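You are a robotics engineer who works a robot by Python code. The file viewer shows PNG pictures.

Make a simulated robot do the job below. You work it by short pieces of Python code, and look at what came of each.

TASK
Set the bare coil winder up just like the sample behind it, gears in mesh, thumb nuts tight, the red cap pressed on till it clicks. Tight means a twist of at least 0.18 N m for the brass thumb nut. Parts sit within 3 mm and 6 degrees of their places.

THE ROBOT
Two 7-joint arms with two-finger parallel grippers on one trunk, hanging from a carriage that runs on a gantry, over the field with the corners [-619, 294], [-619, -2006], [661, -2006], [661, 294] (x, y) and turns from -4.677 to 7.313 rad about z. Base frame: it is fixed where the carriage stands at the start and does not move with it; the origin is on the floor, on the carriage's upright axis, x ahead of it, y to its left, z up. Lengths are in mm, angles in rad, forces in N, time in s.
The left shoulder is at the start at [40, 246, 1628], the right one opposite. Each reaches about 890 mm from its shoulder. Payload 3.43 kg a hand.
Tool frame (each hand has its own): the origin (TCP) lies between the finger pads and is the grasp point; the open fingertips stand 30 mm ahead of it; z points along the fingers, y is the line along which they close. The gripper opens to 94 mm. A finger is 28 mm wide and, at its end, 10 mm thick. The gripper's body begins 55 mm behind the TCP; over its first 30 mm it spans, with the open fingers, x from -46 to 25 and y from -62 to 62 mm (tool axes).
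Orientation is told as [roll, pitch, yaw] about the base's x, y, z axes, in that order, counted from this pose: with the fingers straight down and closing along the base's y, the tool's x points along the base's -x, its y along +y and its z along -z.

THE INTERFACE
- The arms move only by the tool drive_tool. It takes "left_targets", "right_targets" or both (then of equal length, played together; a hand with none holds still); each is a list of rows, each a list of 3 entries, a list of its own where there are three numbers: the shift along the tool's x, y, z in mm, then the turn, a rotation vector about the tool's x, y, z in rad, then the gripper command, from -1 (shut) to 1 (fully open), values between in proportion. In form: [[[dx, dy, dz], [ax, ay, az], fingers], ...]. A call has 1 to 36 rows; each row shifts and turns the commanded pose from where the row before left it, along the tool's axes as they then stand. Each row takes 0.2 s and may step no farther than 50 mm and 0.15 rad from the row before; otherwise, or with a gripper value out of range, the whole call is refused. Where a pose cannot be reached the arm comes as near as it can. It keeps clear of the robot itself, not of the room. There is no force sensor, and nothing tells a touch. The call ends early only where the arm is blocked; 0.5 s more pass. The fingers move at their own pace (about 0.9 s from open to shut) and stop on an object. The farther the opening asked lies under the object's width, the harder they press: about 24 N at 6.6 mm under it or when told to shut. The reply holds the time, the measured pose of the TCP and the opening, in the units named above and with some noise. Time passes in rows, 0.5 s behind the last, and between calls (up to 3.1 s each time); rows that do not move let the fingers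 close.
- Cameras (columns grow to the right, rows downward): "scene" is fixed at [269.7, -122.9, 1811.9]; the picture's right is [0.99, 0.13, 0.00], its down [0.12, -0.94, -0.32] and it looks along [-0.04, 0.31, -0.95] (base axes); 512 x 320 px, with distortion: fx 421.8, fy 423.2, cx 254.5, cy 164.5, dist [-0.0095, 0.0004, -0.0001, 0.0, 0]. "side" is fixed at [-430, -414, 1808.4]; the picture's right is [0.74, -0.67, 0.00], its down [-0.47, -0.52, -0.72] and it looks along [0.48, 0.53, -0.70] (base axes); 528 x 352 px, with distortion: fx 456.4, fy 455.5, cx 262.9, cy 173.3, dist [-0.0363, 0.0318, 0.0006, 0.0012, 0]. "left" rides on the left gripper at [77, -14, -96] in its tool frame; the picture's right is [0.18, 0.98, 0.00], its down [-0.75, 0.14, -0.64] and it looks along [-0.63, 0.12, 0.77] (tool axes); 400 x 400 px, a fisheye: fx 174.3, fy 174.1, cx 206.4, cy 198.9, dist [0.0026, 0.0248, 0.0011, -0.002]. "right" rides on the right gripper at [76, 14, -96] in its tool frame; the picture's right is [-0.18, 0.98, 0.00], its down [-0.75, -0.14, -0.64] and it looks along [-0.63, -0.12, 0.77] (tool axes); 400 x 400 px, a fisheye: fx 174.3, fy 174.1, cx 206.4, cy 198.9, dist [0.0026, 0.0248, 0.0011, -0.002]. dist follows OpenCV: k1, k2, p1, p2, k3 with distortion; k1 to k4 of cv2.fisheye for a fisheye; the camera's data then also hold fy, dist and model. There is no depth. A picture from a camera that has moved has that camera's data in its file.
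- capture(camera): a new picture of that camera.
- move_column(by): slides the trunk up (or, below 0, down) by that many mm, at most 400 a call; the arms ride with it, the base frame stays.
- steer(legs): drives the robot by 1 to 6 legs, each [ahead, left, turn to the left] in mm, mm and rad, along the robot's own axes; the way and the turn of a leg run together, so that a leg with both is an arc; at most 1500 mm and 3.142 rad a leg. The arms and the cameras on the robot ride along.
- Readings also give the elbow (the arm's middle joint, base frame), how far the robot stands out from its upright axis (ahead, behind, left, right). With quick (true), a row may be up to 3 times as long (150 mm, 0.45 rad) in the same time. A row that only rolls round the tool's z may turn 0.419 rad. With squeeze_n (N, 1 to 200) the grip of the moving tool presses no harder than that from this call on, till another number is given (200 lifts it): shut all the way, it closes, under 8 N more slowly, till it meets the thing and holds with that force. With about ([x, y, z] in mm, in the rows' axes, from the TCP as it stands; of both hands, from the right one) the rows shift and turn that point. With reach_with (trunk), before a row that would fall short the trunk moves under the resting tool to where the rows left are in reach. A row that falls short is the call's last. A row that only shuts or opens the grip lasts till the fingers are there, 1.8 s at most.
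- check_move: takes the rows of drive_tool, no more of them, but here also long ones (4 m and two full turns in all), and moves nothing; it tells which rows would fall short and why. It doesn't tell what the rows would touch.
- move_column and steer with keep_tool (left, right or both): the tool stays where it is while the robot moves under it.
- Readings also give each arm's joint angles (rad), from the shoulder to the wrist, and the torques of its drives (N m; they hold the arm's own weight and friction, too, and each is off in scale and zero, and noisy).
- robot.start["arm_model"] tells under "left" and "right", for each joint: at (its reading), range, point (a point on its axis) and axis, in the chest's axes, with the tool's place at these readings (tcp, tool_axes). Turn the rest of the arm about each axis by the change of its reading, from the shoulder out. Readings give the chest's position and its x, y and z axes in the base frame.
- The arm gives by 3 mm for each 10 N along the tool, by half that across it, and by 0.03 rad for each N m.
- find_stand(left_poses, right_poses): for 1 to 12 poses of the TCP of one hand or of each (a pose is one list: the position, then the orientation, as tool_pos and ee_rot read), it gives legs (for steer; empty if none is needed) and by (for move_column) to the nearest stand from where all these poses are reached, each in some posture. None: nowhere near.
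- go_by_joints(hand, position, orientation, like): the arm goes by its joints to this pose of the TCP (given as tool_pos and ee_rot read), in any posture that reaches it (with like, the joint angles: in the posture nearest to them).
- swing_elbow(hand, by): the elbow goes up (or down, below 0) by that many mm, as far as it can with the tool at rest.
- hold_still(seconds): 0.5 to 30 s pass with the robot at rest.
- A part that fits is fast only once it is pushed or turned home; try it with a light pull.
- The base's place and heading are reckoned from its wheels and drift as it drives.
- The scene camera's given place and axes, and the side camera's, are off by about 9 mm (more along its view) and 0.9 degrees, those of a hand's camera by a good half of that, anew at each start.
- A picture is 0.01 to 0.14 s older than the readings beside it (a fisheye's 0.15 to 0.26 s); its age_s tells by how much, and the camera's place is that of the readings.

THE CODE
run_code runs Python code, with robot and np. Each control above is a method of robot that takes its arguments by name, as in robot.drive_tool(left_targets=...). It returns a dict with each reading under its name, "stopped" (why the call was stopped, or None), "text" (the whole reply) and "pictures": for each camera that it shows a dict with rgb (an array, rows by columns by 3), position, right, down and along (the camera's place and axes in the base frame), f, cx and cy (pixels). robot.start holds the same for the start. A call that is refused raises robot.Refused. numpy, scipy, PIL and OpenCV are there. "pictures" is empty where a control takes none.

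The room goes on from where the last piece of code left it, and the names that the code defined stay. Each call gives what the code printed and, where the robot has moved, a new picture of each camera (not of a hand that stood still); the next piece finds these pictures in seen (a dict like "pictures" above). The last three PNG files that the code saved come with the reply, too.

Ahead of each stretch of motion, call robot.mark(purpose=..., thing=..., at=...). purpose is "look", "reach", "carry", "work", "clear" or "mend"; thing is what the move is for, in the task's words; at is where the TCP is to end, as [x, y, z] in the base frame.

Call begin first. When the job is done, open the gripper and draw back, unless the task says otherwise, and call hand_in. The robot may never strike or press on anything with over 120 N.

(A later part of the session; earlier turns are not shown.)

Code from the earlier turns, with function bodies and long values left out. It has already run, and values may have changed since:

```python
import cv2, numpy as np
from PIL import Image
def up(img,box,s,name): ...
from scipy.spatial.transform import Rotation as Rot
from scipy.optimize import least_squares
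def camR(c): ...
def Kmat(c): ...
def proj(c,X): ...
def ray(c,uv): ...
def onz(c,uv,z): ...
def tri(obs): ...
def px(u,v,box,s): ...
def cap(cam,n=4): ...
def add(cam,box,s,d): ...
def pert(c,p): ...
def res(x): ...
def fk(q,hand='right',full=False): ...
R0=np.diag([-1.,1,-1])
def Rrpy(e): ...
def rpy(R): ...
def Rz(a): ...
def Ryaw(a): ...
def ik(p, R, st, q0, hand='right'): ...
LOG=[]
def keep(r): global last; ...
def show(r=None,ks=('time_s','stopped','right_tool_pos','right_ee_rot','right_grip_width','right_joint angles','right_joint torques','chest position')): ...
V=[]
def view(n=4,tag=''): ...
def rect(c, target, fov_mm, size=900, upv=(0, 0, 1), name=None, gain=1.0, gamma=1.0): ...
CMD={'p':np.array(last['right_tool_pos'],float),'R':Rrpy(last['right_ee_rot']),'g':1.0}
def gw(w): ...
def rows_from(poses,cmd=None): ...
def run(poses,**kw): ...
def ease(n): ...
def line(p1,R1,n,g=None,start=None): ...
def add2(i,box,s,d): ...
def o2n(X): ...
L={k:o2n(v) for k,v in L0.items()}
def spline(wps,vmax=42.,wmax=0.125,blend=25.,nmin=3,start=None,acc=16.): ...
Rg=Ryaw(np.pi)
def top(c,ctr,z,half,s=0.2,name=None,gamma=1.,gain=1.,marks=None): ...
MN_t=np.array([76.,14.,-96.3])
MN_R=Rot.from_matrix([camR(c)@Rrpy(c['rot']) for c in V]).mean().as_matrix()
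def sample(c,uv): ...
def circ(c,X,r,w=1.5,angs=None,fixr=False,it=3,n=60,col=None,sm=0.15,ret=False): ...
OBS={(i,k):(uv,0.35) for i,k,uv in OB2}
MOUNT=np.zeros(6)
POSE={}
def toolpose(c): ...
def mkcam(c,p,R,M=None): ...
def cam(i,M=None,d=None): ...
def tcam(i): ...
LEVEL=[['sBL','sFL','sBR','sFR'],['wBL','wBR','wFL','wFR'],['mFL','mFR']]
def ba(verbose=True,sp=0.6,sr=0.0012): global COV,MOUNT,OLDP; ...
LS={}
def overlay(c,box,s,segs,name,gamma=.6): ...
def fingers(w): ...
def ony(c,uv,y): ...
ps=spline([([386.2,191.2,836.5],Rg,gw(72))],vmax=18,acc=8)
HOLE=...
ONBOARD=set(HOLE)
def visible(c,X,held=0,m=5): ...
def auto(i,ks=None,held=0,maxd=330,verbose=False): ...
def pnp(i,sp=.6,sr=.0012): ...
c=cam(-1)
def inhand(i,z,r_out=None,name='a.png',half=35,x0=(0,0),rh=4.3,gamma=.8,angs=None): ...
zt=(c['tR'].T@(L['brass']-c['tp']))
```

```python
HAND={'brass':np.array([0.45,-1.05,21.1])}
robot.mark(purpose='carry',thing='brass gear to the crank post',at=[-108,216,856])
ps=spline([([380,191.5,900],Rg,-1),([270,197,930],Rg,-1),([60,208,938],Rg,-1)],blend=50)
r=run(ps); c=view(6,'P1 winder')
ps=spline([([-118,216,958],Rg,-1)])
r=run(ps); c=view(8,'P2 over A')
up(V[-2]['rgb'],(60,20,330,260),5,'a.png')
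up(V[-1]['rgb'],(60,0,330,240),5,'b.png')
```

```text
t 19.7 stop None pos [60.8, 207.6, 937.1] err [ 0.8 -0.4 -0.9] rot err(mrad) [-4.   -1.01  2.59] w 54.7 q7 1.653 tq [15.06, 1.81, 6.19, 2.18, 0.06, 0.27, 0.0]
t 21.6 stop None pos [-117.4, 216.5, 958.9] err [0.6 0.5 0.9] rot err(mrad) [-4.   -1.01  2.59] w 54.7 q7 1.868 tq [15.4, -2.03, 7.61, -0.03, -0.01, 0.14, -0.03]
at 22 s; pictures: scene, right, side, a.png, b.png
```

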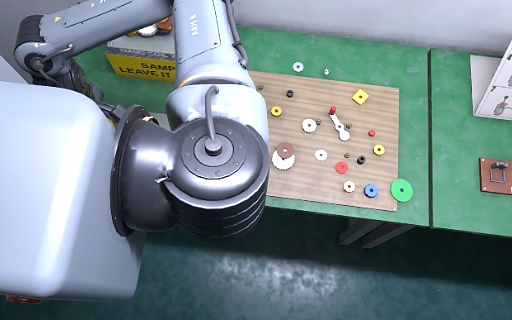

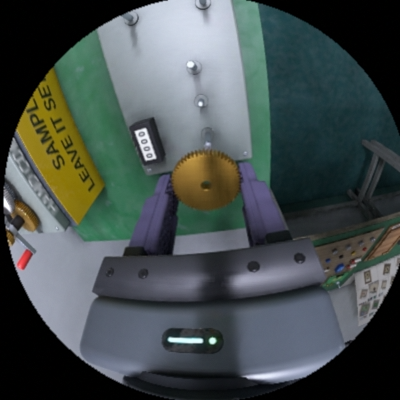

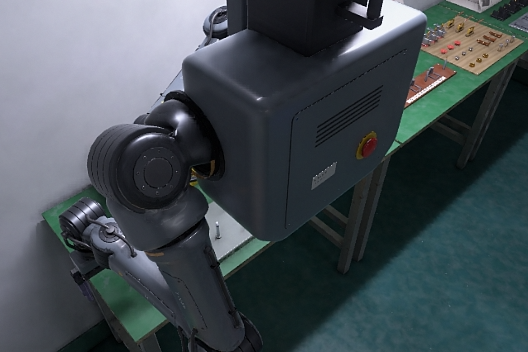

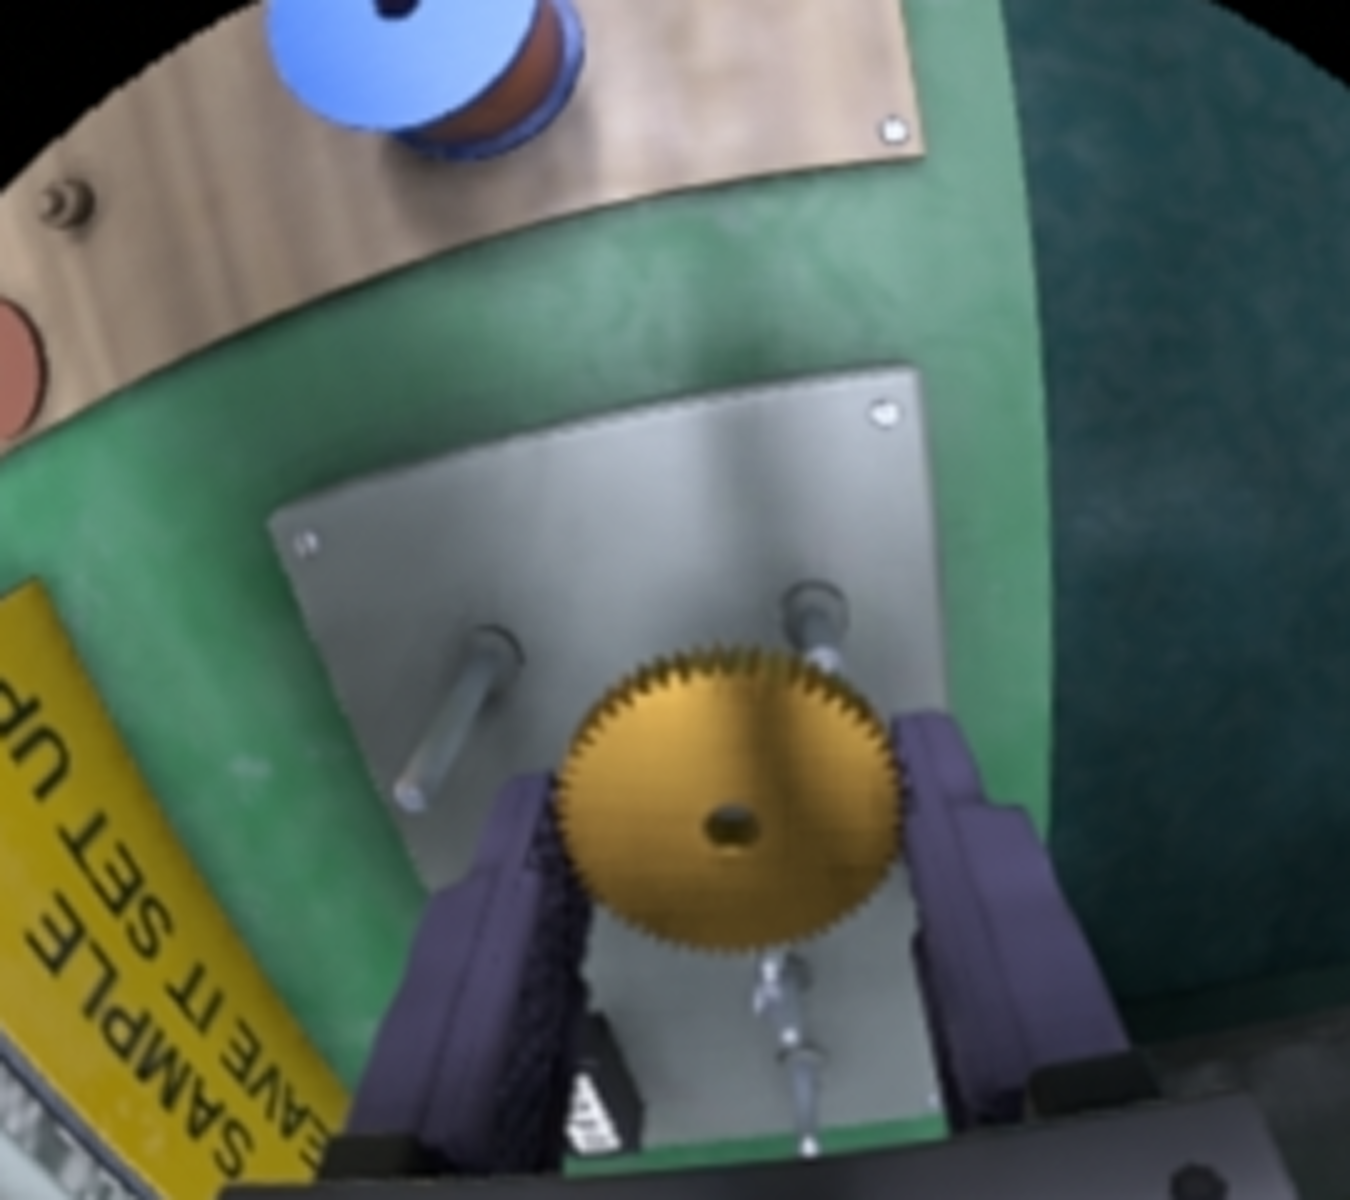

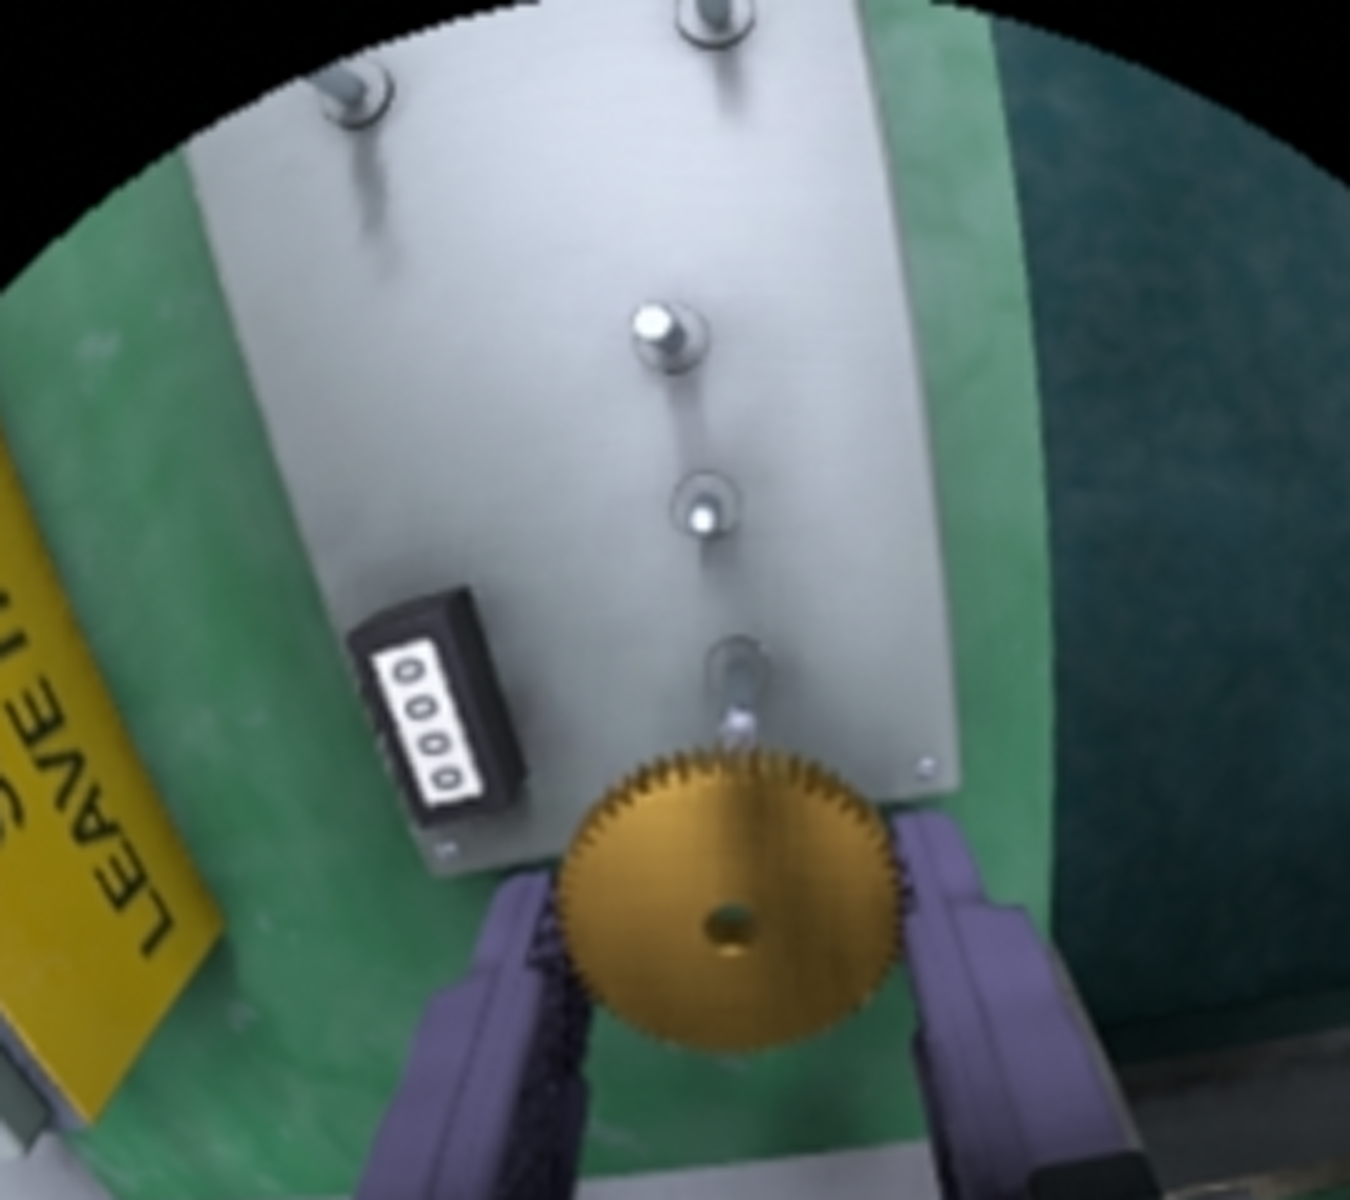

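```python
for l in LOG: print(l['right_ee_rot'],l['right_elbow'],l['chest position'])
for c in V:
    print(Rot.from_matrix(camR(c).T@MN_R@R0.T).as_euler('xyz').round(4).tolist(), c['position']-Rrpy(c['rot'])@MN_t-c['tool'])
up(V[6]['rgb'],(175,50,230,160),11,'a.png')
up(V[5]['rgb'],(125,85,250,195),10,'b.png')
up(V[5]['rgb'],(190,200,255,256),14,'c.png')
```

```text
[0.0, -0.001, 1.581] [145.6, 104.5, 1315.9] [-28.6, -50.5, 1628.3]
[-0.009, -1.257, 1.584] [186.6, 108.8, 1309.8] [-28.7, -50.6, 1628.3]
[0.001, -0.003, 3.139] [543.3, 51.9, 1561.2] [-28.6, -51.1, 1627.7]
[0.001, -0.003, 3.139] [544.1, 55.5, 1348.1] [-29.5, -49.8, 1412.5]
[0.004, 0.001, -3.139] [538.7, 65.0, 1318.3] [-29.6, -49.9, 1412.5]
[0.004, 0.001, -3.139] [321.2, 290.3, 1291.0] [-29.6, -49.9, 1413.0]
[0.004, 0.001, -3.139] [132.0, 309.4, 1325.3] [-30.7, -49.7, 1411.4]
[-0.0009, 0.0, 1.5814] [-0.78  0.04  0.18]
[-0.0085, -1.2569, 1.5842] [-1.35 -0.98 -1.3 ]
[0.0011, -0.0044, 3.1386] [-1.65  1.2  -0.89]
[0.0011, -0.0028, 3.139] [-0.95  0.5   0.81]
[0.0041, 0.0029, -3.1371] [ 0.66 -1.38 -0.23]
[0.0024, 0.003, -3.1404] [-0.74 -0.38  1.47]
[0.0038, 0.0038, -3.1381] [-1.04  0.02  1.07]
at 22 s; pictures: a.png, b.png, c.png
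```

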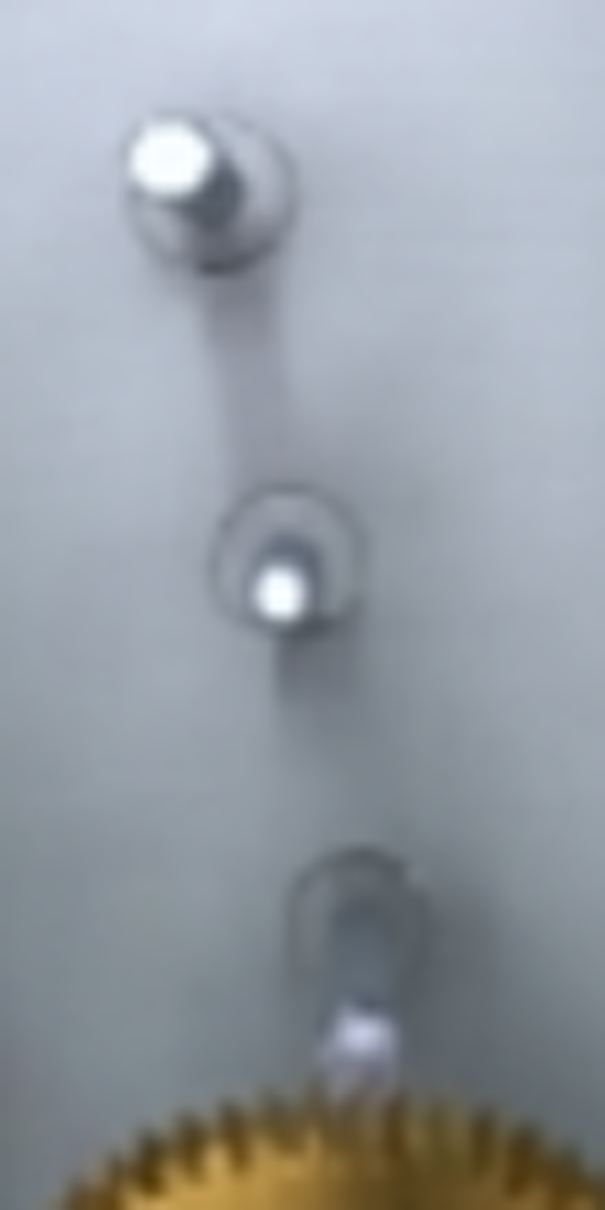

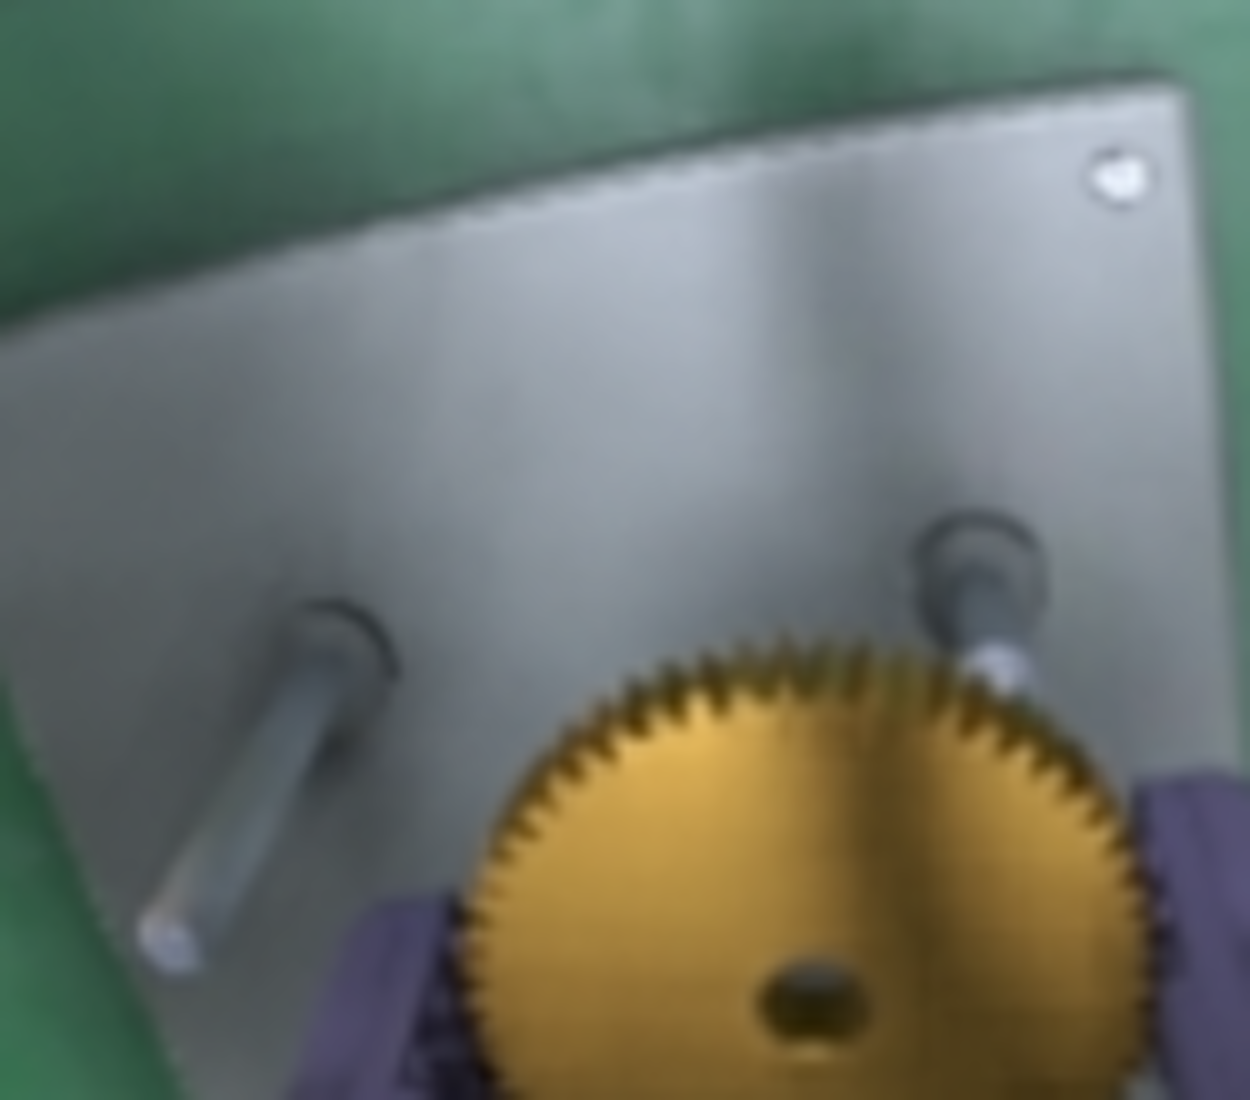

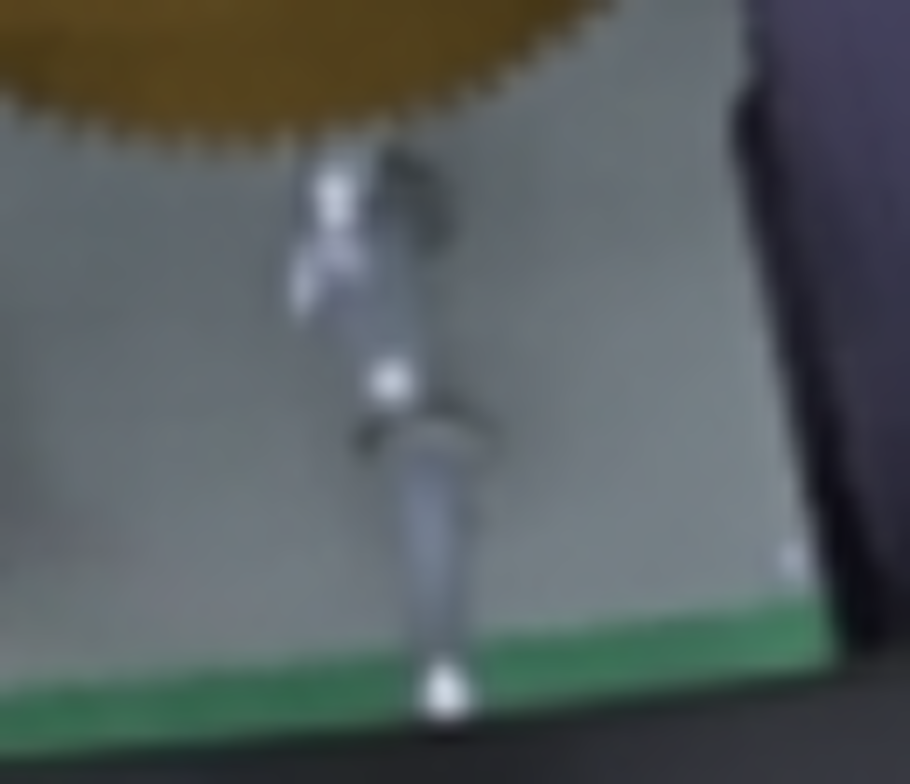

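```python
def addo(i,box,s,d,sg=.3):
    for k,v in d.items():
        OBS[i%len(V),k]=(px(*v,box,s),sg)
addo(5,(60,20),5,dict(sFL=(893,130),wFR=(884,412),wBR=(305,544),wFL=(933,1100)))
addo(5,(125,85),10,dict(Dt=(170,945)),.4)
addo(5,(190,200),14,dict(Bt=(390,380)))
addo(6,(175,50),11,dict(Ct=(170,158),Bt=(280,594)),.2)
addo(6,(60,0),5,dict(wFL=(926,767),wBL=(446,851)))
addo(6,(175,50),11,dict(Cb=(210,190),Bb=(290,563),Ab=(359,924)),.3)
addo(6,(60,0),5,dict(Db=(354,90)),.5)
addo(5,(125,85),10,dict(Db=(332,668),Eb=(980,578)),.4)
for k in ['At','Ct','Et']:
    if (0,k) in OBS: OBS[0,k]=(OBS[0,k][0],.6)
PRI=[((lambda a,b:(a-b)[:2]/.1),[p+'t',p+'b']) for p in 'ABCDE']
PRI+=[(lambda a,b,c:np.array([(np.linalg.norm(a[:2]-b[:2])-46)/.4,(np.linalg.norm(c[:2]-b[:2])-43)/.4,(b[1]-(a[1]*43+c[1]*46)/89)/.1]),['Ab','Bb','Cb'])]
PRI+=[(lambda a,b,c,d:np.r_[(a-b-c+d)[:2]/.15,((a-b)[:2]@(a-c)[:2])/257/.15],['wFL','wFR','wBL','wBR'])]
LEVEL.append(['Ab','Bb','Cb','Db','Eb'])
ba()
for n in ['Ab','At','Bb','Bt','Cb','Ct','Db','Dt','Eb','Et','wFL','wFR','wBL','wBR','sFL']: print(n,L[n],LS[n])
def ring(X,r,n=24): 
    a=np.linspace(0,2*np.pi,n+1); return np.array(X)+np.c_[r*np.cos(a),r*np.sin(a),0*a]
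segs=[]
for p in 'ABCDE': segs+=[ring(L[p+'b'],8.5),ring(L[p+'t'],4)]
overlay(cam(6),(175,50,230,160),11,segs,'a.png',1)
overlay(cam(5),(125,85,250,256),7,segs,'b.png',1);
```

```text
rms 0.57 mount [6.52 1.17 2.93] [ 2.14  1.27 -3.68] sd [0.72 0.74 0.92] [1.36 1.56 1.58]
2 high over brass [-0.82 -0.44  0.12] [-0.45  0.7   0.15] px 0.17 []
3 hover brass [ 0.22 -0.08  0.12] [ 0.26  0.05 -0.15] px 0.04 []
4 grasp brass [-0.49  0.34 -0.25] [ 0.03  0.18 -0.28] px 0.05 []
5 P1 winder [ 1.05  0.87 -0.11] [ 0.34 -0.16 -0.78] px 0.21 []
6 P2 over A [ 0.47 -0.24 -1.13] [-0.58  0.03 -0.26] px 0.27 []
Ab [-109.57  213.62  821.83] [0.76 0.78 1.09]
At [-109.56  213.63  875.93] [0.76 0.78 1.6 ]
Bb [-63.31 213.55 821.83] [0.71 0.71 1.09]
Bt [-63.29 213.58 850.77] [0.71 0.71 1.12]
Cb [-19.69 213.47 821.83] [0.69 0.71 1.09]
Ct [-19.69 213.45 879.93] [0.69 0.71 1.52]
Db [ 65.65 273.76 821.84] [0.64 0.65 1.08]
Dt [ 65.66 273.79 890.35] [0.64 0.65 1.12]
Eb [ 60.52 188.21 821.83] [0.73 0.75 1.09]
Et [ 60.54 188.22 866.2 ] [0.73 0.75 1.47]
wFL [-148.05  164.93  822.28] [0.85 0.84 1.04]
wFR [109.86 164.52 822.32] [0.7  0.73 1.05]
wBL [-147.84  313.07  822.35] [0.8  0.79 1.05]
wBR [110.07 312.66 822.29] [0.64 0.67 1.05]
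sFL [177.46 150.17 805.79] [0.73 0.75 1.22]
at 22 s; pictures: a.png, b.png
```

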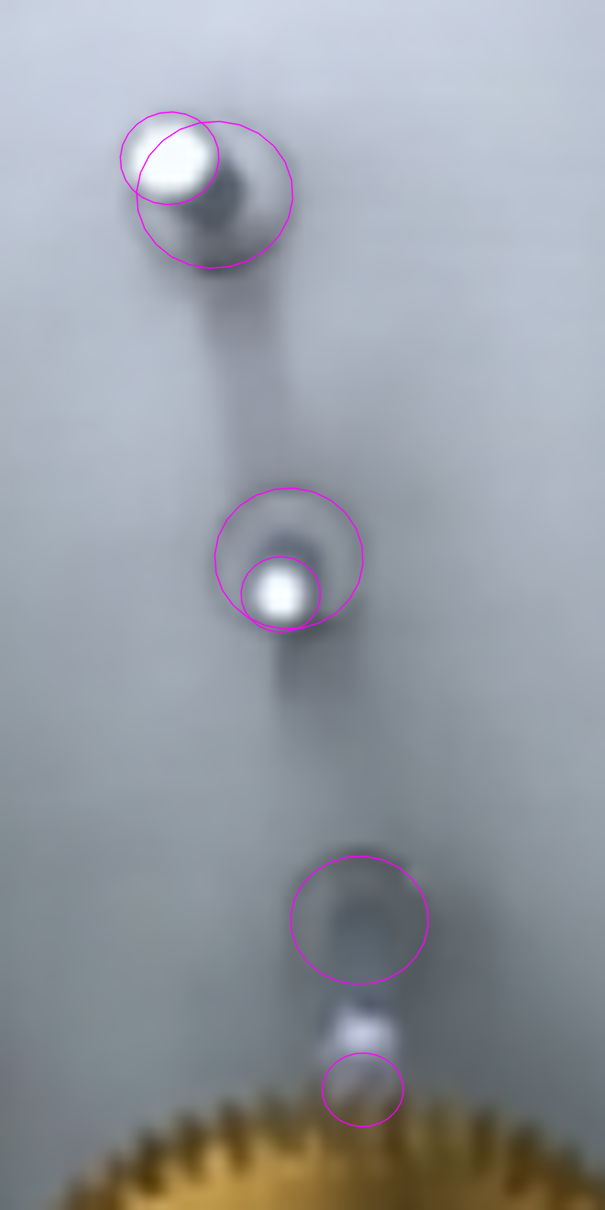

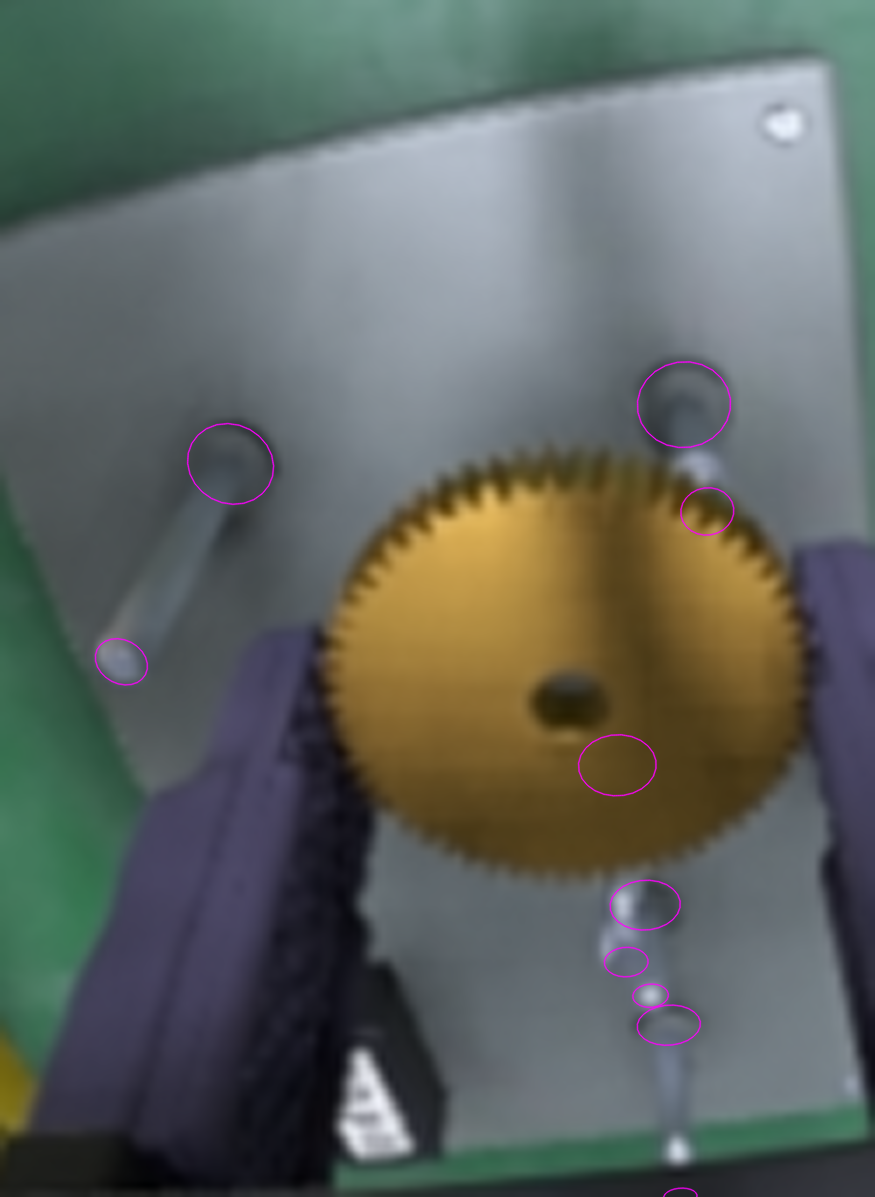

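```python
c=cam(4); zt=(c['tR'].T@(L['brass']-c['tp'])); print(zt)
for i in (4,5,6):
    o,o2=inhand(i,zt[2],28,x0=(1.5,-.7),name='a.png',angs=np.r_[np.linspace(2,4.3,50)])
print(cam(6)['tp'],CMD['p'],cam(5)['tp'])
for k,p in dict(z0=(408,670),z1=(420,708),z2=(434,744),z3=(447,779)).items():
    print(k,onz(cam(6),px(*p,(60,0),5),843))
```

```text
[ 1.7   1.34 22.29]
hole (array([ 1.71, -0.35, 22.29]), np.float64(4.72800997256017), 0.1404409811482439, np.float64(0.9833333333333333))
rim (array([-1.04, -0.39, 22.29]), np.float64(25.705516630512168), 0.40556513644112663, np.float64(0.9))
hole (array([ 2.02, -0.32, 22.29]), np.float64(4.259268452405837), 0.10177754242534931, np.float64(1.0))
rim (array([ 3.22, -0.22, 22.29]), np.float64(28.917333944990506), 0.36201139660569537, np.float64(0.96))
hole (array([ 2.13, -0.49, 22.29]), np.float64(4.147023757810198), 0.10936897924820199, np.float64(1.0))
rim (array([ 3.58, -0.24, 22.29]), np.float64(29.416570883899226), 0.24507314813004183, np.float64(0.96))
[-117.38  216.25  958.26] [-118.  216.  958.] [ 61.53 208.34 937.69]
z0 [-84.29 294.8  843.  ]
z1 [-95.19 295.22 843.  ]
z2 [-105.99  294.97  843.  ]
z3 [-116.76  294.96  843.  ]
at 22 s; pictures: a.png
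```

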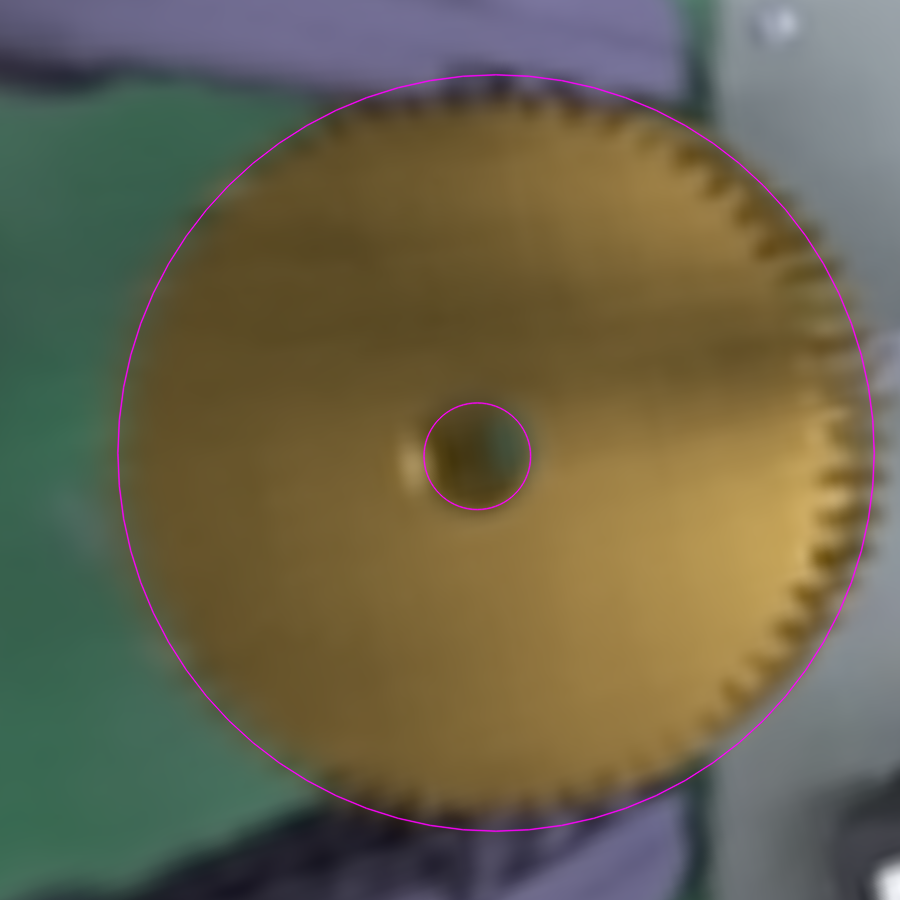

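```python
def blob(c,X,r=3.,sign=1):
    """centroid of a bright (1) or dark (-1) spot of about r mm round X"""
    uv=proj(c,X)[0]; rp=r*c['f']/np.linalg.norm(np.array(X)-c['position'])
    for it in range(6):
        g=np.arange(-2*rp-1,2*rp+1.01,.2); U,W_=np.meshgrid(g,g); d=np.hypot(U,W_).ravel()
        I=sample(c,uv+np.c_[U.ravel(),W_.ravel()]).mean(1)*sign
        ins=d<rp*1.25+.5; bg=np.median(I[(d>rp*1.25+.5)&(d<2*rp+1)]); pk=I[ins].max()
        w=np.clip(I-(bg+.4*(pk-bg)),0,None)*ins
        if w.sum()<=0: return None,0
        uv=uv+np.array([(w*U.ravel()).sum(),(w*W_.ravel()).sum()])/w.sum()
    return uv,pk-bg
def zero(c,X):
    # centre of a counter digit
    X=np.array(X,float)
    for it in range(4):
        g=np.arange(-5,5.01,.2); h=np.arange(-6.4,6.41,.2); U,W_=np.meshgrid(g,h); pts=X+np.c_[U.ravel(),W_.ravel(),0*U.ravel()]
        I=sample(c,proj(c,pts)).mean(1); w=np.clip(np.percentile(I,85)*.88-I,0,None)*(((U/5)**2+(W_/6.4)**2).ravel()<1)
        X=(pts*w[:,None]).sum(0)/w.sum()
    return proj(c,X)[0],w.max()
for k,p in dict(z0=(408,670),z1=(420,708),z2=(434,744),z3=(447,779)).items():
    L[k]=onz(cam(6),px(*p,(60,0),5),843); uv,_=zero(cam(6),L[k]); print(k,uv-px(*p,(60,0),5)); OBS[6,k]=(uv,.2)
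LEVEL.append(['z0','z1','z2','z3']); PRI.append((lambda a,b:np.array([(a[2]-b[2]-20)/4]),['z0','wBL']))
BARE={'B','C'}
def autow(i,held=0,verbose=True,extra=()):
    i=i%len(V)
    for rep in range(2):
        c=cam(i); out=[]
        for k in [p+'t' for p in sorted(BARE)]+['wFL','wFR','wBL','wBR','sFL','z0','z1','z2','z3']+list(extra):
            if not visible(c,L[k],held,m=4): continue
            d=L[k]-c['position']; D=np.linalg.norm(d)
            if k[1]=='t' and k[0] in 'ACE' and -d[2]/D<.96: continue
            if D>300 or -d[2]/D<.55: continue
            uv,a=zero(c,L[k]) if k[0]=='z' else blob(c,L[k],3.)
            if uv is None: continue
            e=uv-proj(c,L[k])[0]
            if a>18 and np.linalg.norm(e)<3: OBS[i,k]=(uv,.2 if k[0]=='z' else .3); out.append((k,e.round(1).tolist()))
            else: OBS.pop((i,k),None)
        pnp(i)
        if verbose and rep: print(out)
def aim(post,h,R):
    t=np.array([L[post+'b'][0],L[post+'b'][1],0])-R@np.array([h[0],h[1],h[2]+5]); return t[:2]
HAND['brass']=np.array([1.7,-.35,22.3])
t=aim('A',HAND['brass'],cam(6)['tR']); print(t)
ps=spline([([t[0]-.2,t[1]-.2,916],Rg,-1)],vmax=18,acc=8)
r=run(ps); c=view(8,'low hover A')
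autow(-1,held=29); ba()
c=cam(-1); print('actual',c['tp'],'cmd',CMD['p'],'want',aim('A',HAND['brass'],c['tR']),L['Ab'],L['z0'])
segs=[]
for p in 'ABCDE': segs+=[ring(L[p+'b'],8.5),ring(L[p+'t'],4)]
overlay(cam(-1),(110,20,300,220),6,segs,'a.png',1);
```

```text
z0 [0.05 0.13]
z1 [ 0.15 -0.09]
z2 [-0.04 -0.07]
z3 [-0.04 -0.13]
[-111.34  213.39]
t 22.8 stop None pos [-110.6, 212.7, 916.8] err [ 0.94 -0.49  0.8 ] rot err(mrad) [-4.   -1.01  2.59] w 54.7 q7 1.798 tq [15.99, -2.69, 7.44, 0.84, -0.02, 0.19, 0.02]
[('Bt', [-0.0, -0.0]), ('Ct', [0.1, -0.1]), ('z0', [-0.0, 0.2]), ('z1', [0.2, -0.1]), ('z2', [-0.0, -0.0]), ('z3', [-0.1, -0.1])]
rms 0.55 mount [6.56 0.81 2.89] [ 1.99  1.54 -4.39] sd [0.69 0.71 0.92] [1.35 1.55 1.46]
3 hover brass [ 0.26 -0.09  0.15] [ 0.27  0.04 -0.16] px 0.04 []
4 grasp brass [-0.43  0.34 -0.2 ] [ 0.04  0.17 -0.29] px 0.05 []
5 P1 winder [ 1.27  0.65 -0.14] [ 0.27 -0.2  -0.75] px 0.21 []
6 P2 over A [ 0.83 -0.62 -1.19] [-0.69 -0.03 -0.34] px 0.22 []
7 low hover A [-0.45  0.49  0.14] [0.1  0.07 0.12] px 0.03 []
actual [-111.13  213.07  917.05] cmd [-111.54  213.19  916.  ] want [-110.82  213.23] [-109.08  213.5   821.97] [-84.27 295.09 842.15]
at 23 s; pictures: scene, right, side, a.png
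```

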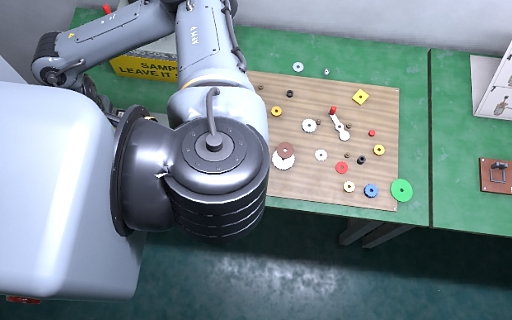

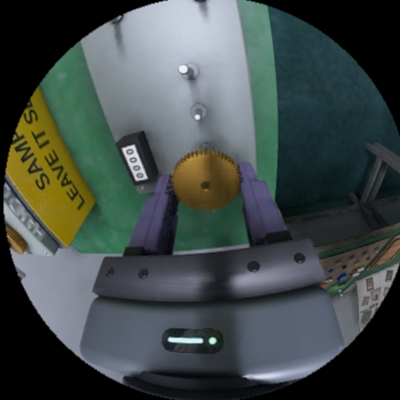

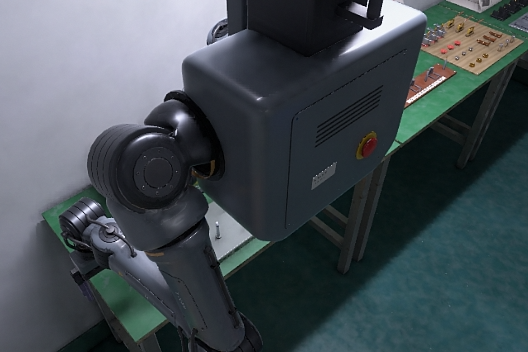

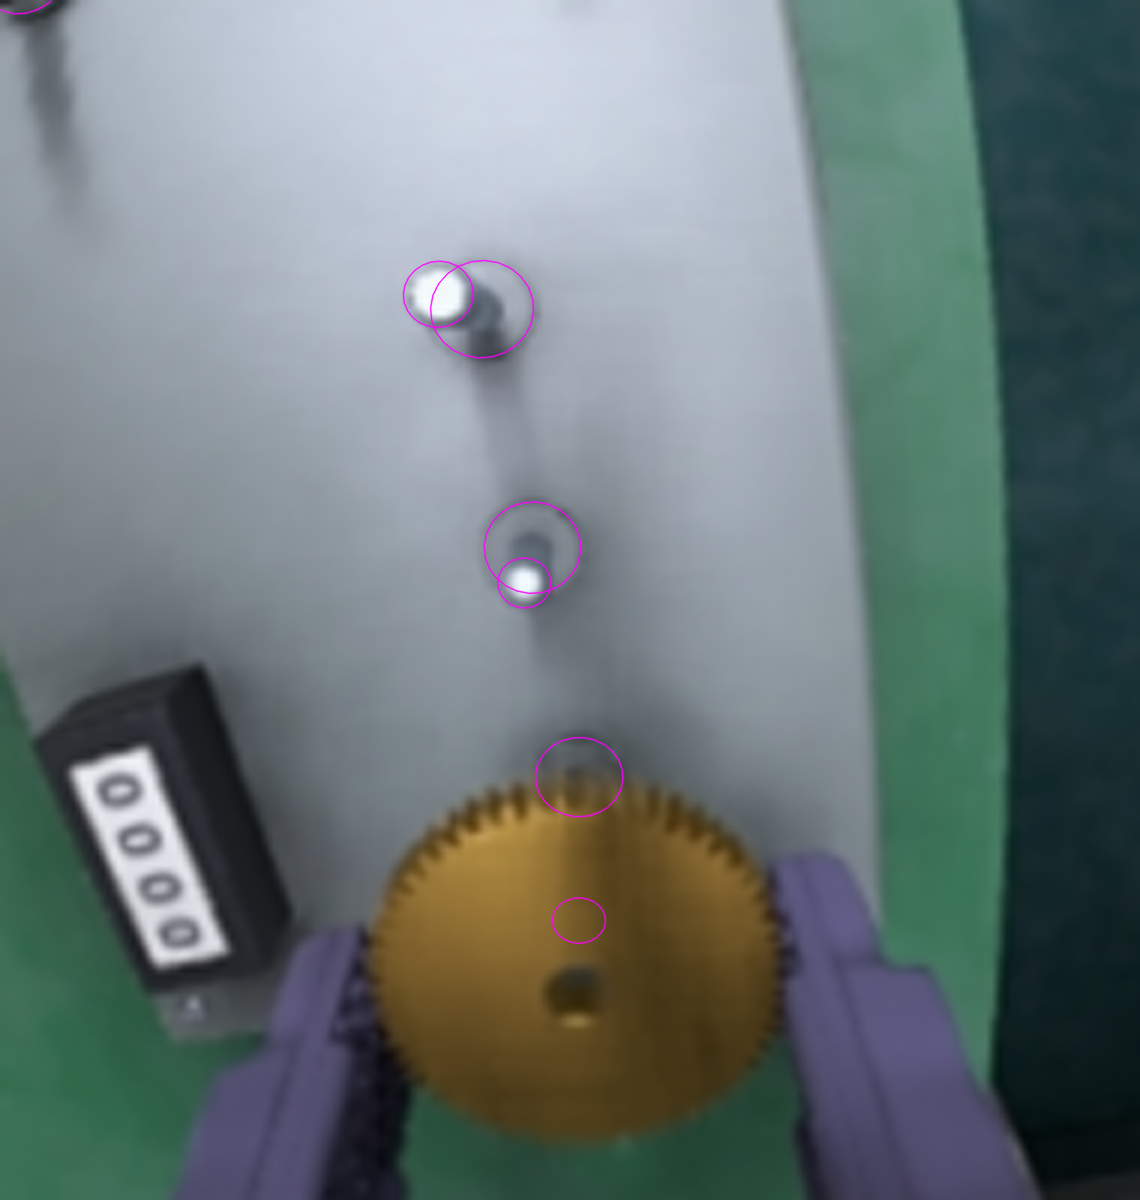

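```python
c=cam(4); zt=(c['tR'].T@(L['brass']-c['tp'])); o=circ(tcam(4),[1.7,-.4,zt[2]],4.6); print(zt,o)
h=o[0]; c=cam(-1); d=aim('A',h,c['tR'])-c['tp'][:2]; print(d)
tgt=np.r_[CMD['p'][:2]+d,896]
ps=spline([(np.r_[tgt[:2],911],Rg,-1),(tgt,Rg,-1)],vmax=4,acc=3,blend=3)
r=run(ps); c=view(4,'on A')
up(c['rgb'],(130,110,290,230),7,'a.png')
```

```text
[ 1.81  1.07 22.18] (array([ 1.84, -0.62, 22.18]), np.float64(4.722568061250378), 0.12877225229178735, np.float64(0.9833333333333333))
[ 0.17 -0.11]
t 24.7 stop None pos [-110.8, 212.5, 896.3] err [ 0.57 -0.58  0.3 ] rot err(mrad) [-4.   -1.01  2.59] w 54.7 q7 1.759 tq [15.21, -3.63, 6.99, 0.48, 0.11, 0.21, -0.03]
at 25 s; pictures: scene, right, side, a.png
```

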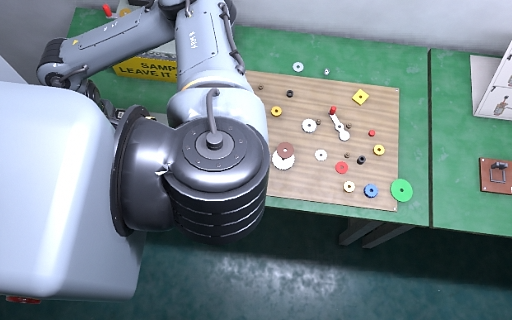

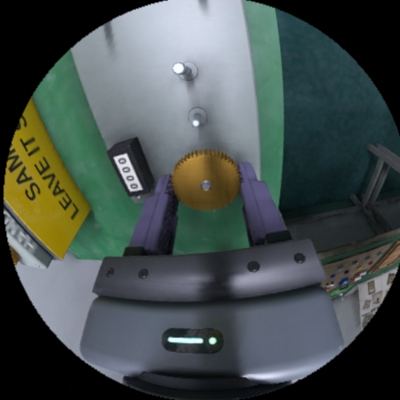

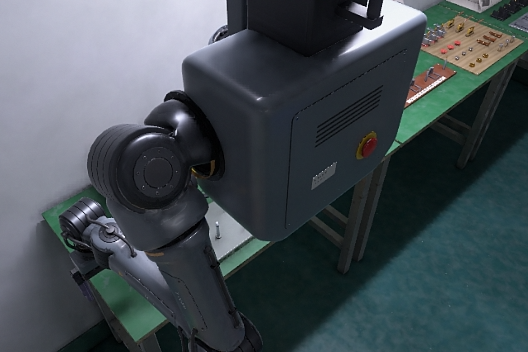

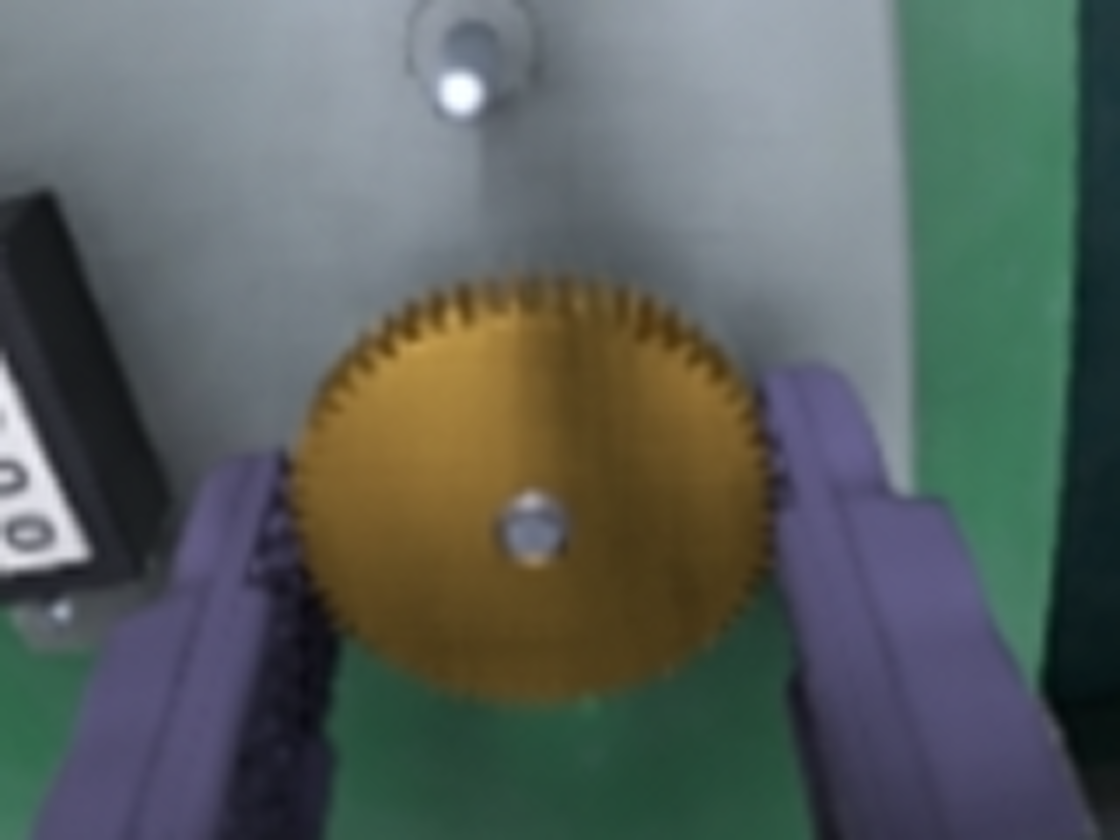

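```python
autow(-1,held=29)
off=np.mean([L['mFL']-L['wFL'],L['mFR']-L['wFR']],0); print(off,L['mFL']-L['wFL'],L['mFR']-L['wFR'],L['mE']-L['Et'])
def elev(c,ctr,halfw,z0,z1,s=.1,name=None,grid=5,zoff=0,gamma=.7,vl=()):
    d=np.array(ctr[:2])-c['position'][:2]; d/=np.linalg.norm(d); e=np.array([d[1],-d[0],0])
    W,H=int(2*halfw/s),int((z1-z0)/s); u=(np.arange(W)-W/2+.5)*s; z=z1-(np.arange(H)+.5)*s
    X=np.r_[ctr[:2],0]+u[None,:,None]*e+z[:,None,None]*np.array([0,0,1.])
    uv=proj(c,X.reshape(-1,3)).reshape(H,W,2).astype(np.float32)
    im=cv2.remap(c['f32'],uv[...,0],uv[...,1],cv2.INTER_CUBIC); im=np.ascontiguousarray((np.clip(im/255,0,1)**gamma*255).astype(np.uint8))
    for zz in np.arange(np.ceil((z0-zoff)/grid)*grid,z1-zoff,grid):
        v=int((z1-zoff-zz)/s)
        for x in range(0,W,12): cv2.line(im,(x,v),(x+2,v),(255,0,255),1)
        cv2.putText(im,str(int(zz)),(2,v-2),0,.5,(255,0,255),1)
    for a in np.arange(-60,61,10):
        x=int(W/2+a/s); cv2.line(im,(x,0),(x,14),(255,255,0),1); cv2.line(im,(x,H-14),(x,H),(255,255,0),1)
    if name: Image.fromarray(im).save(name)
    return im
c=cam(1)
a=elev(c,L['Ab']+off,55,815+off[2],905+off[2],zoff=off[2],name='a.png')
b=np.hstack([elev(c,L[p+'b']+off,33,812+off[2],895+off[2],zoff=off[2]) for p in 'BC']); Image.fromarray(b).save('b.png')
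b=np.hstack([elev(c,L[p+'b']+off,33,812+off[2],895+off[2],zoff=off[2]) for p in 'DE']); Image.fromarray(b).save('c.png')
```

```text
[('Bt', [-0.1, -0.2]), ('Ct', [0.2, -0.0]), ('z0', [-0.0, 0.0]), ('z1', [0.0, 0.0]), ('z2', [-0.1, 0.1]), ('z3', [0.0, 0.0])]
[  0.21 279.43 108.96] [  0.11 278.92 108.99] [  0.31 279.94 108.94] [  0.31 279.8  111.36]
at 25 s; pictures: a.png, b.png, c.png
```

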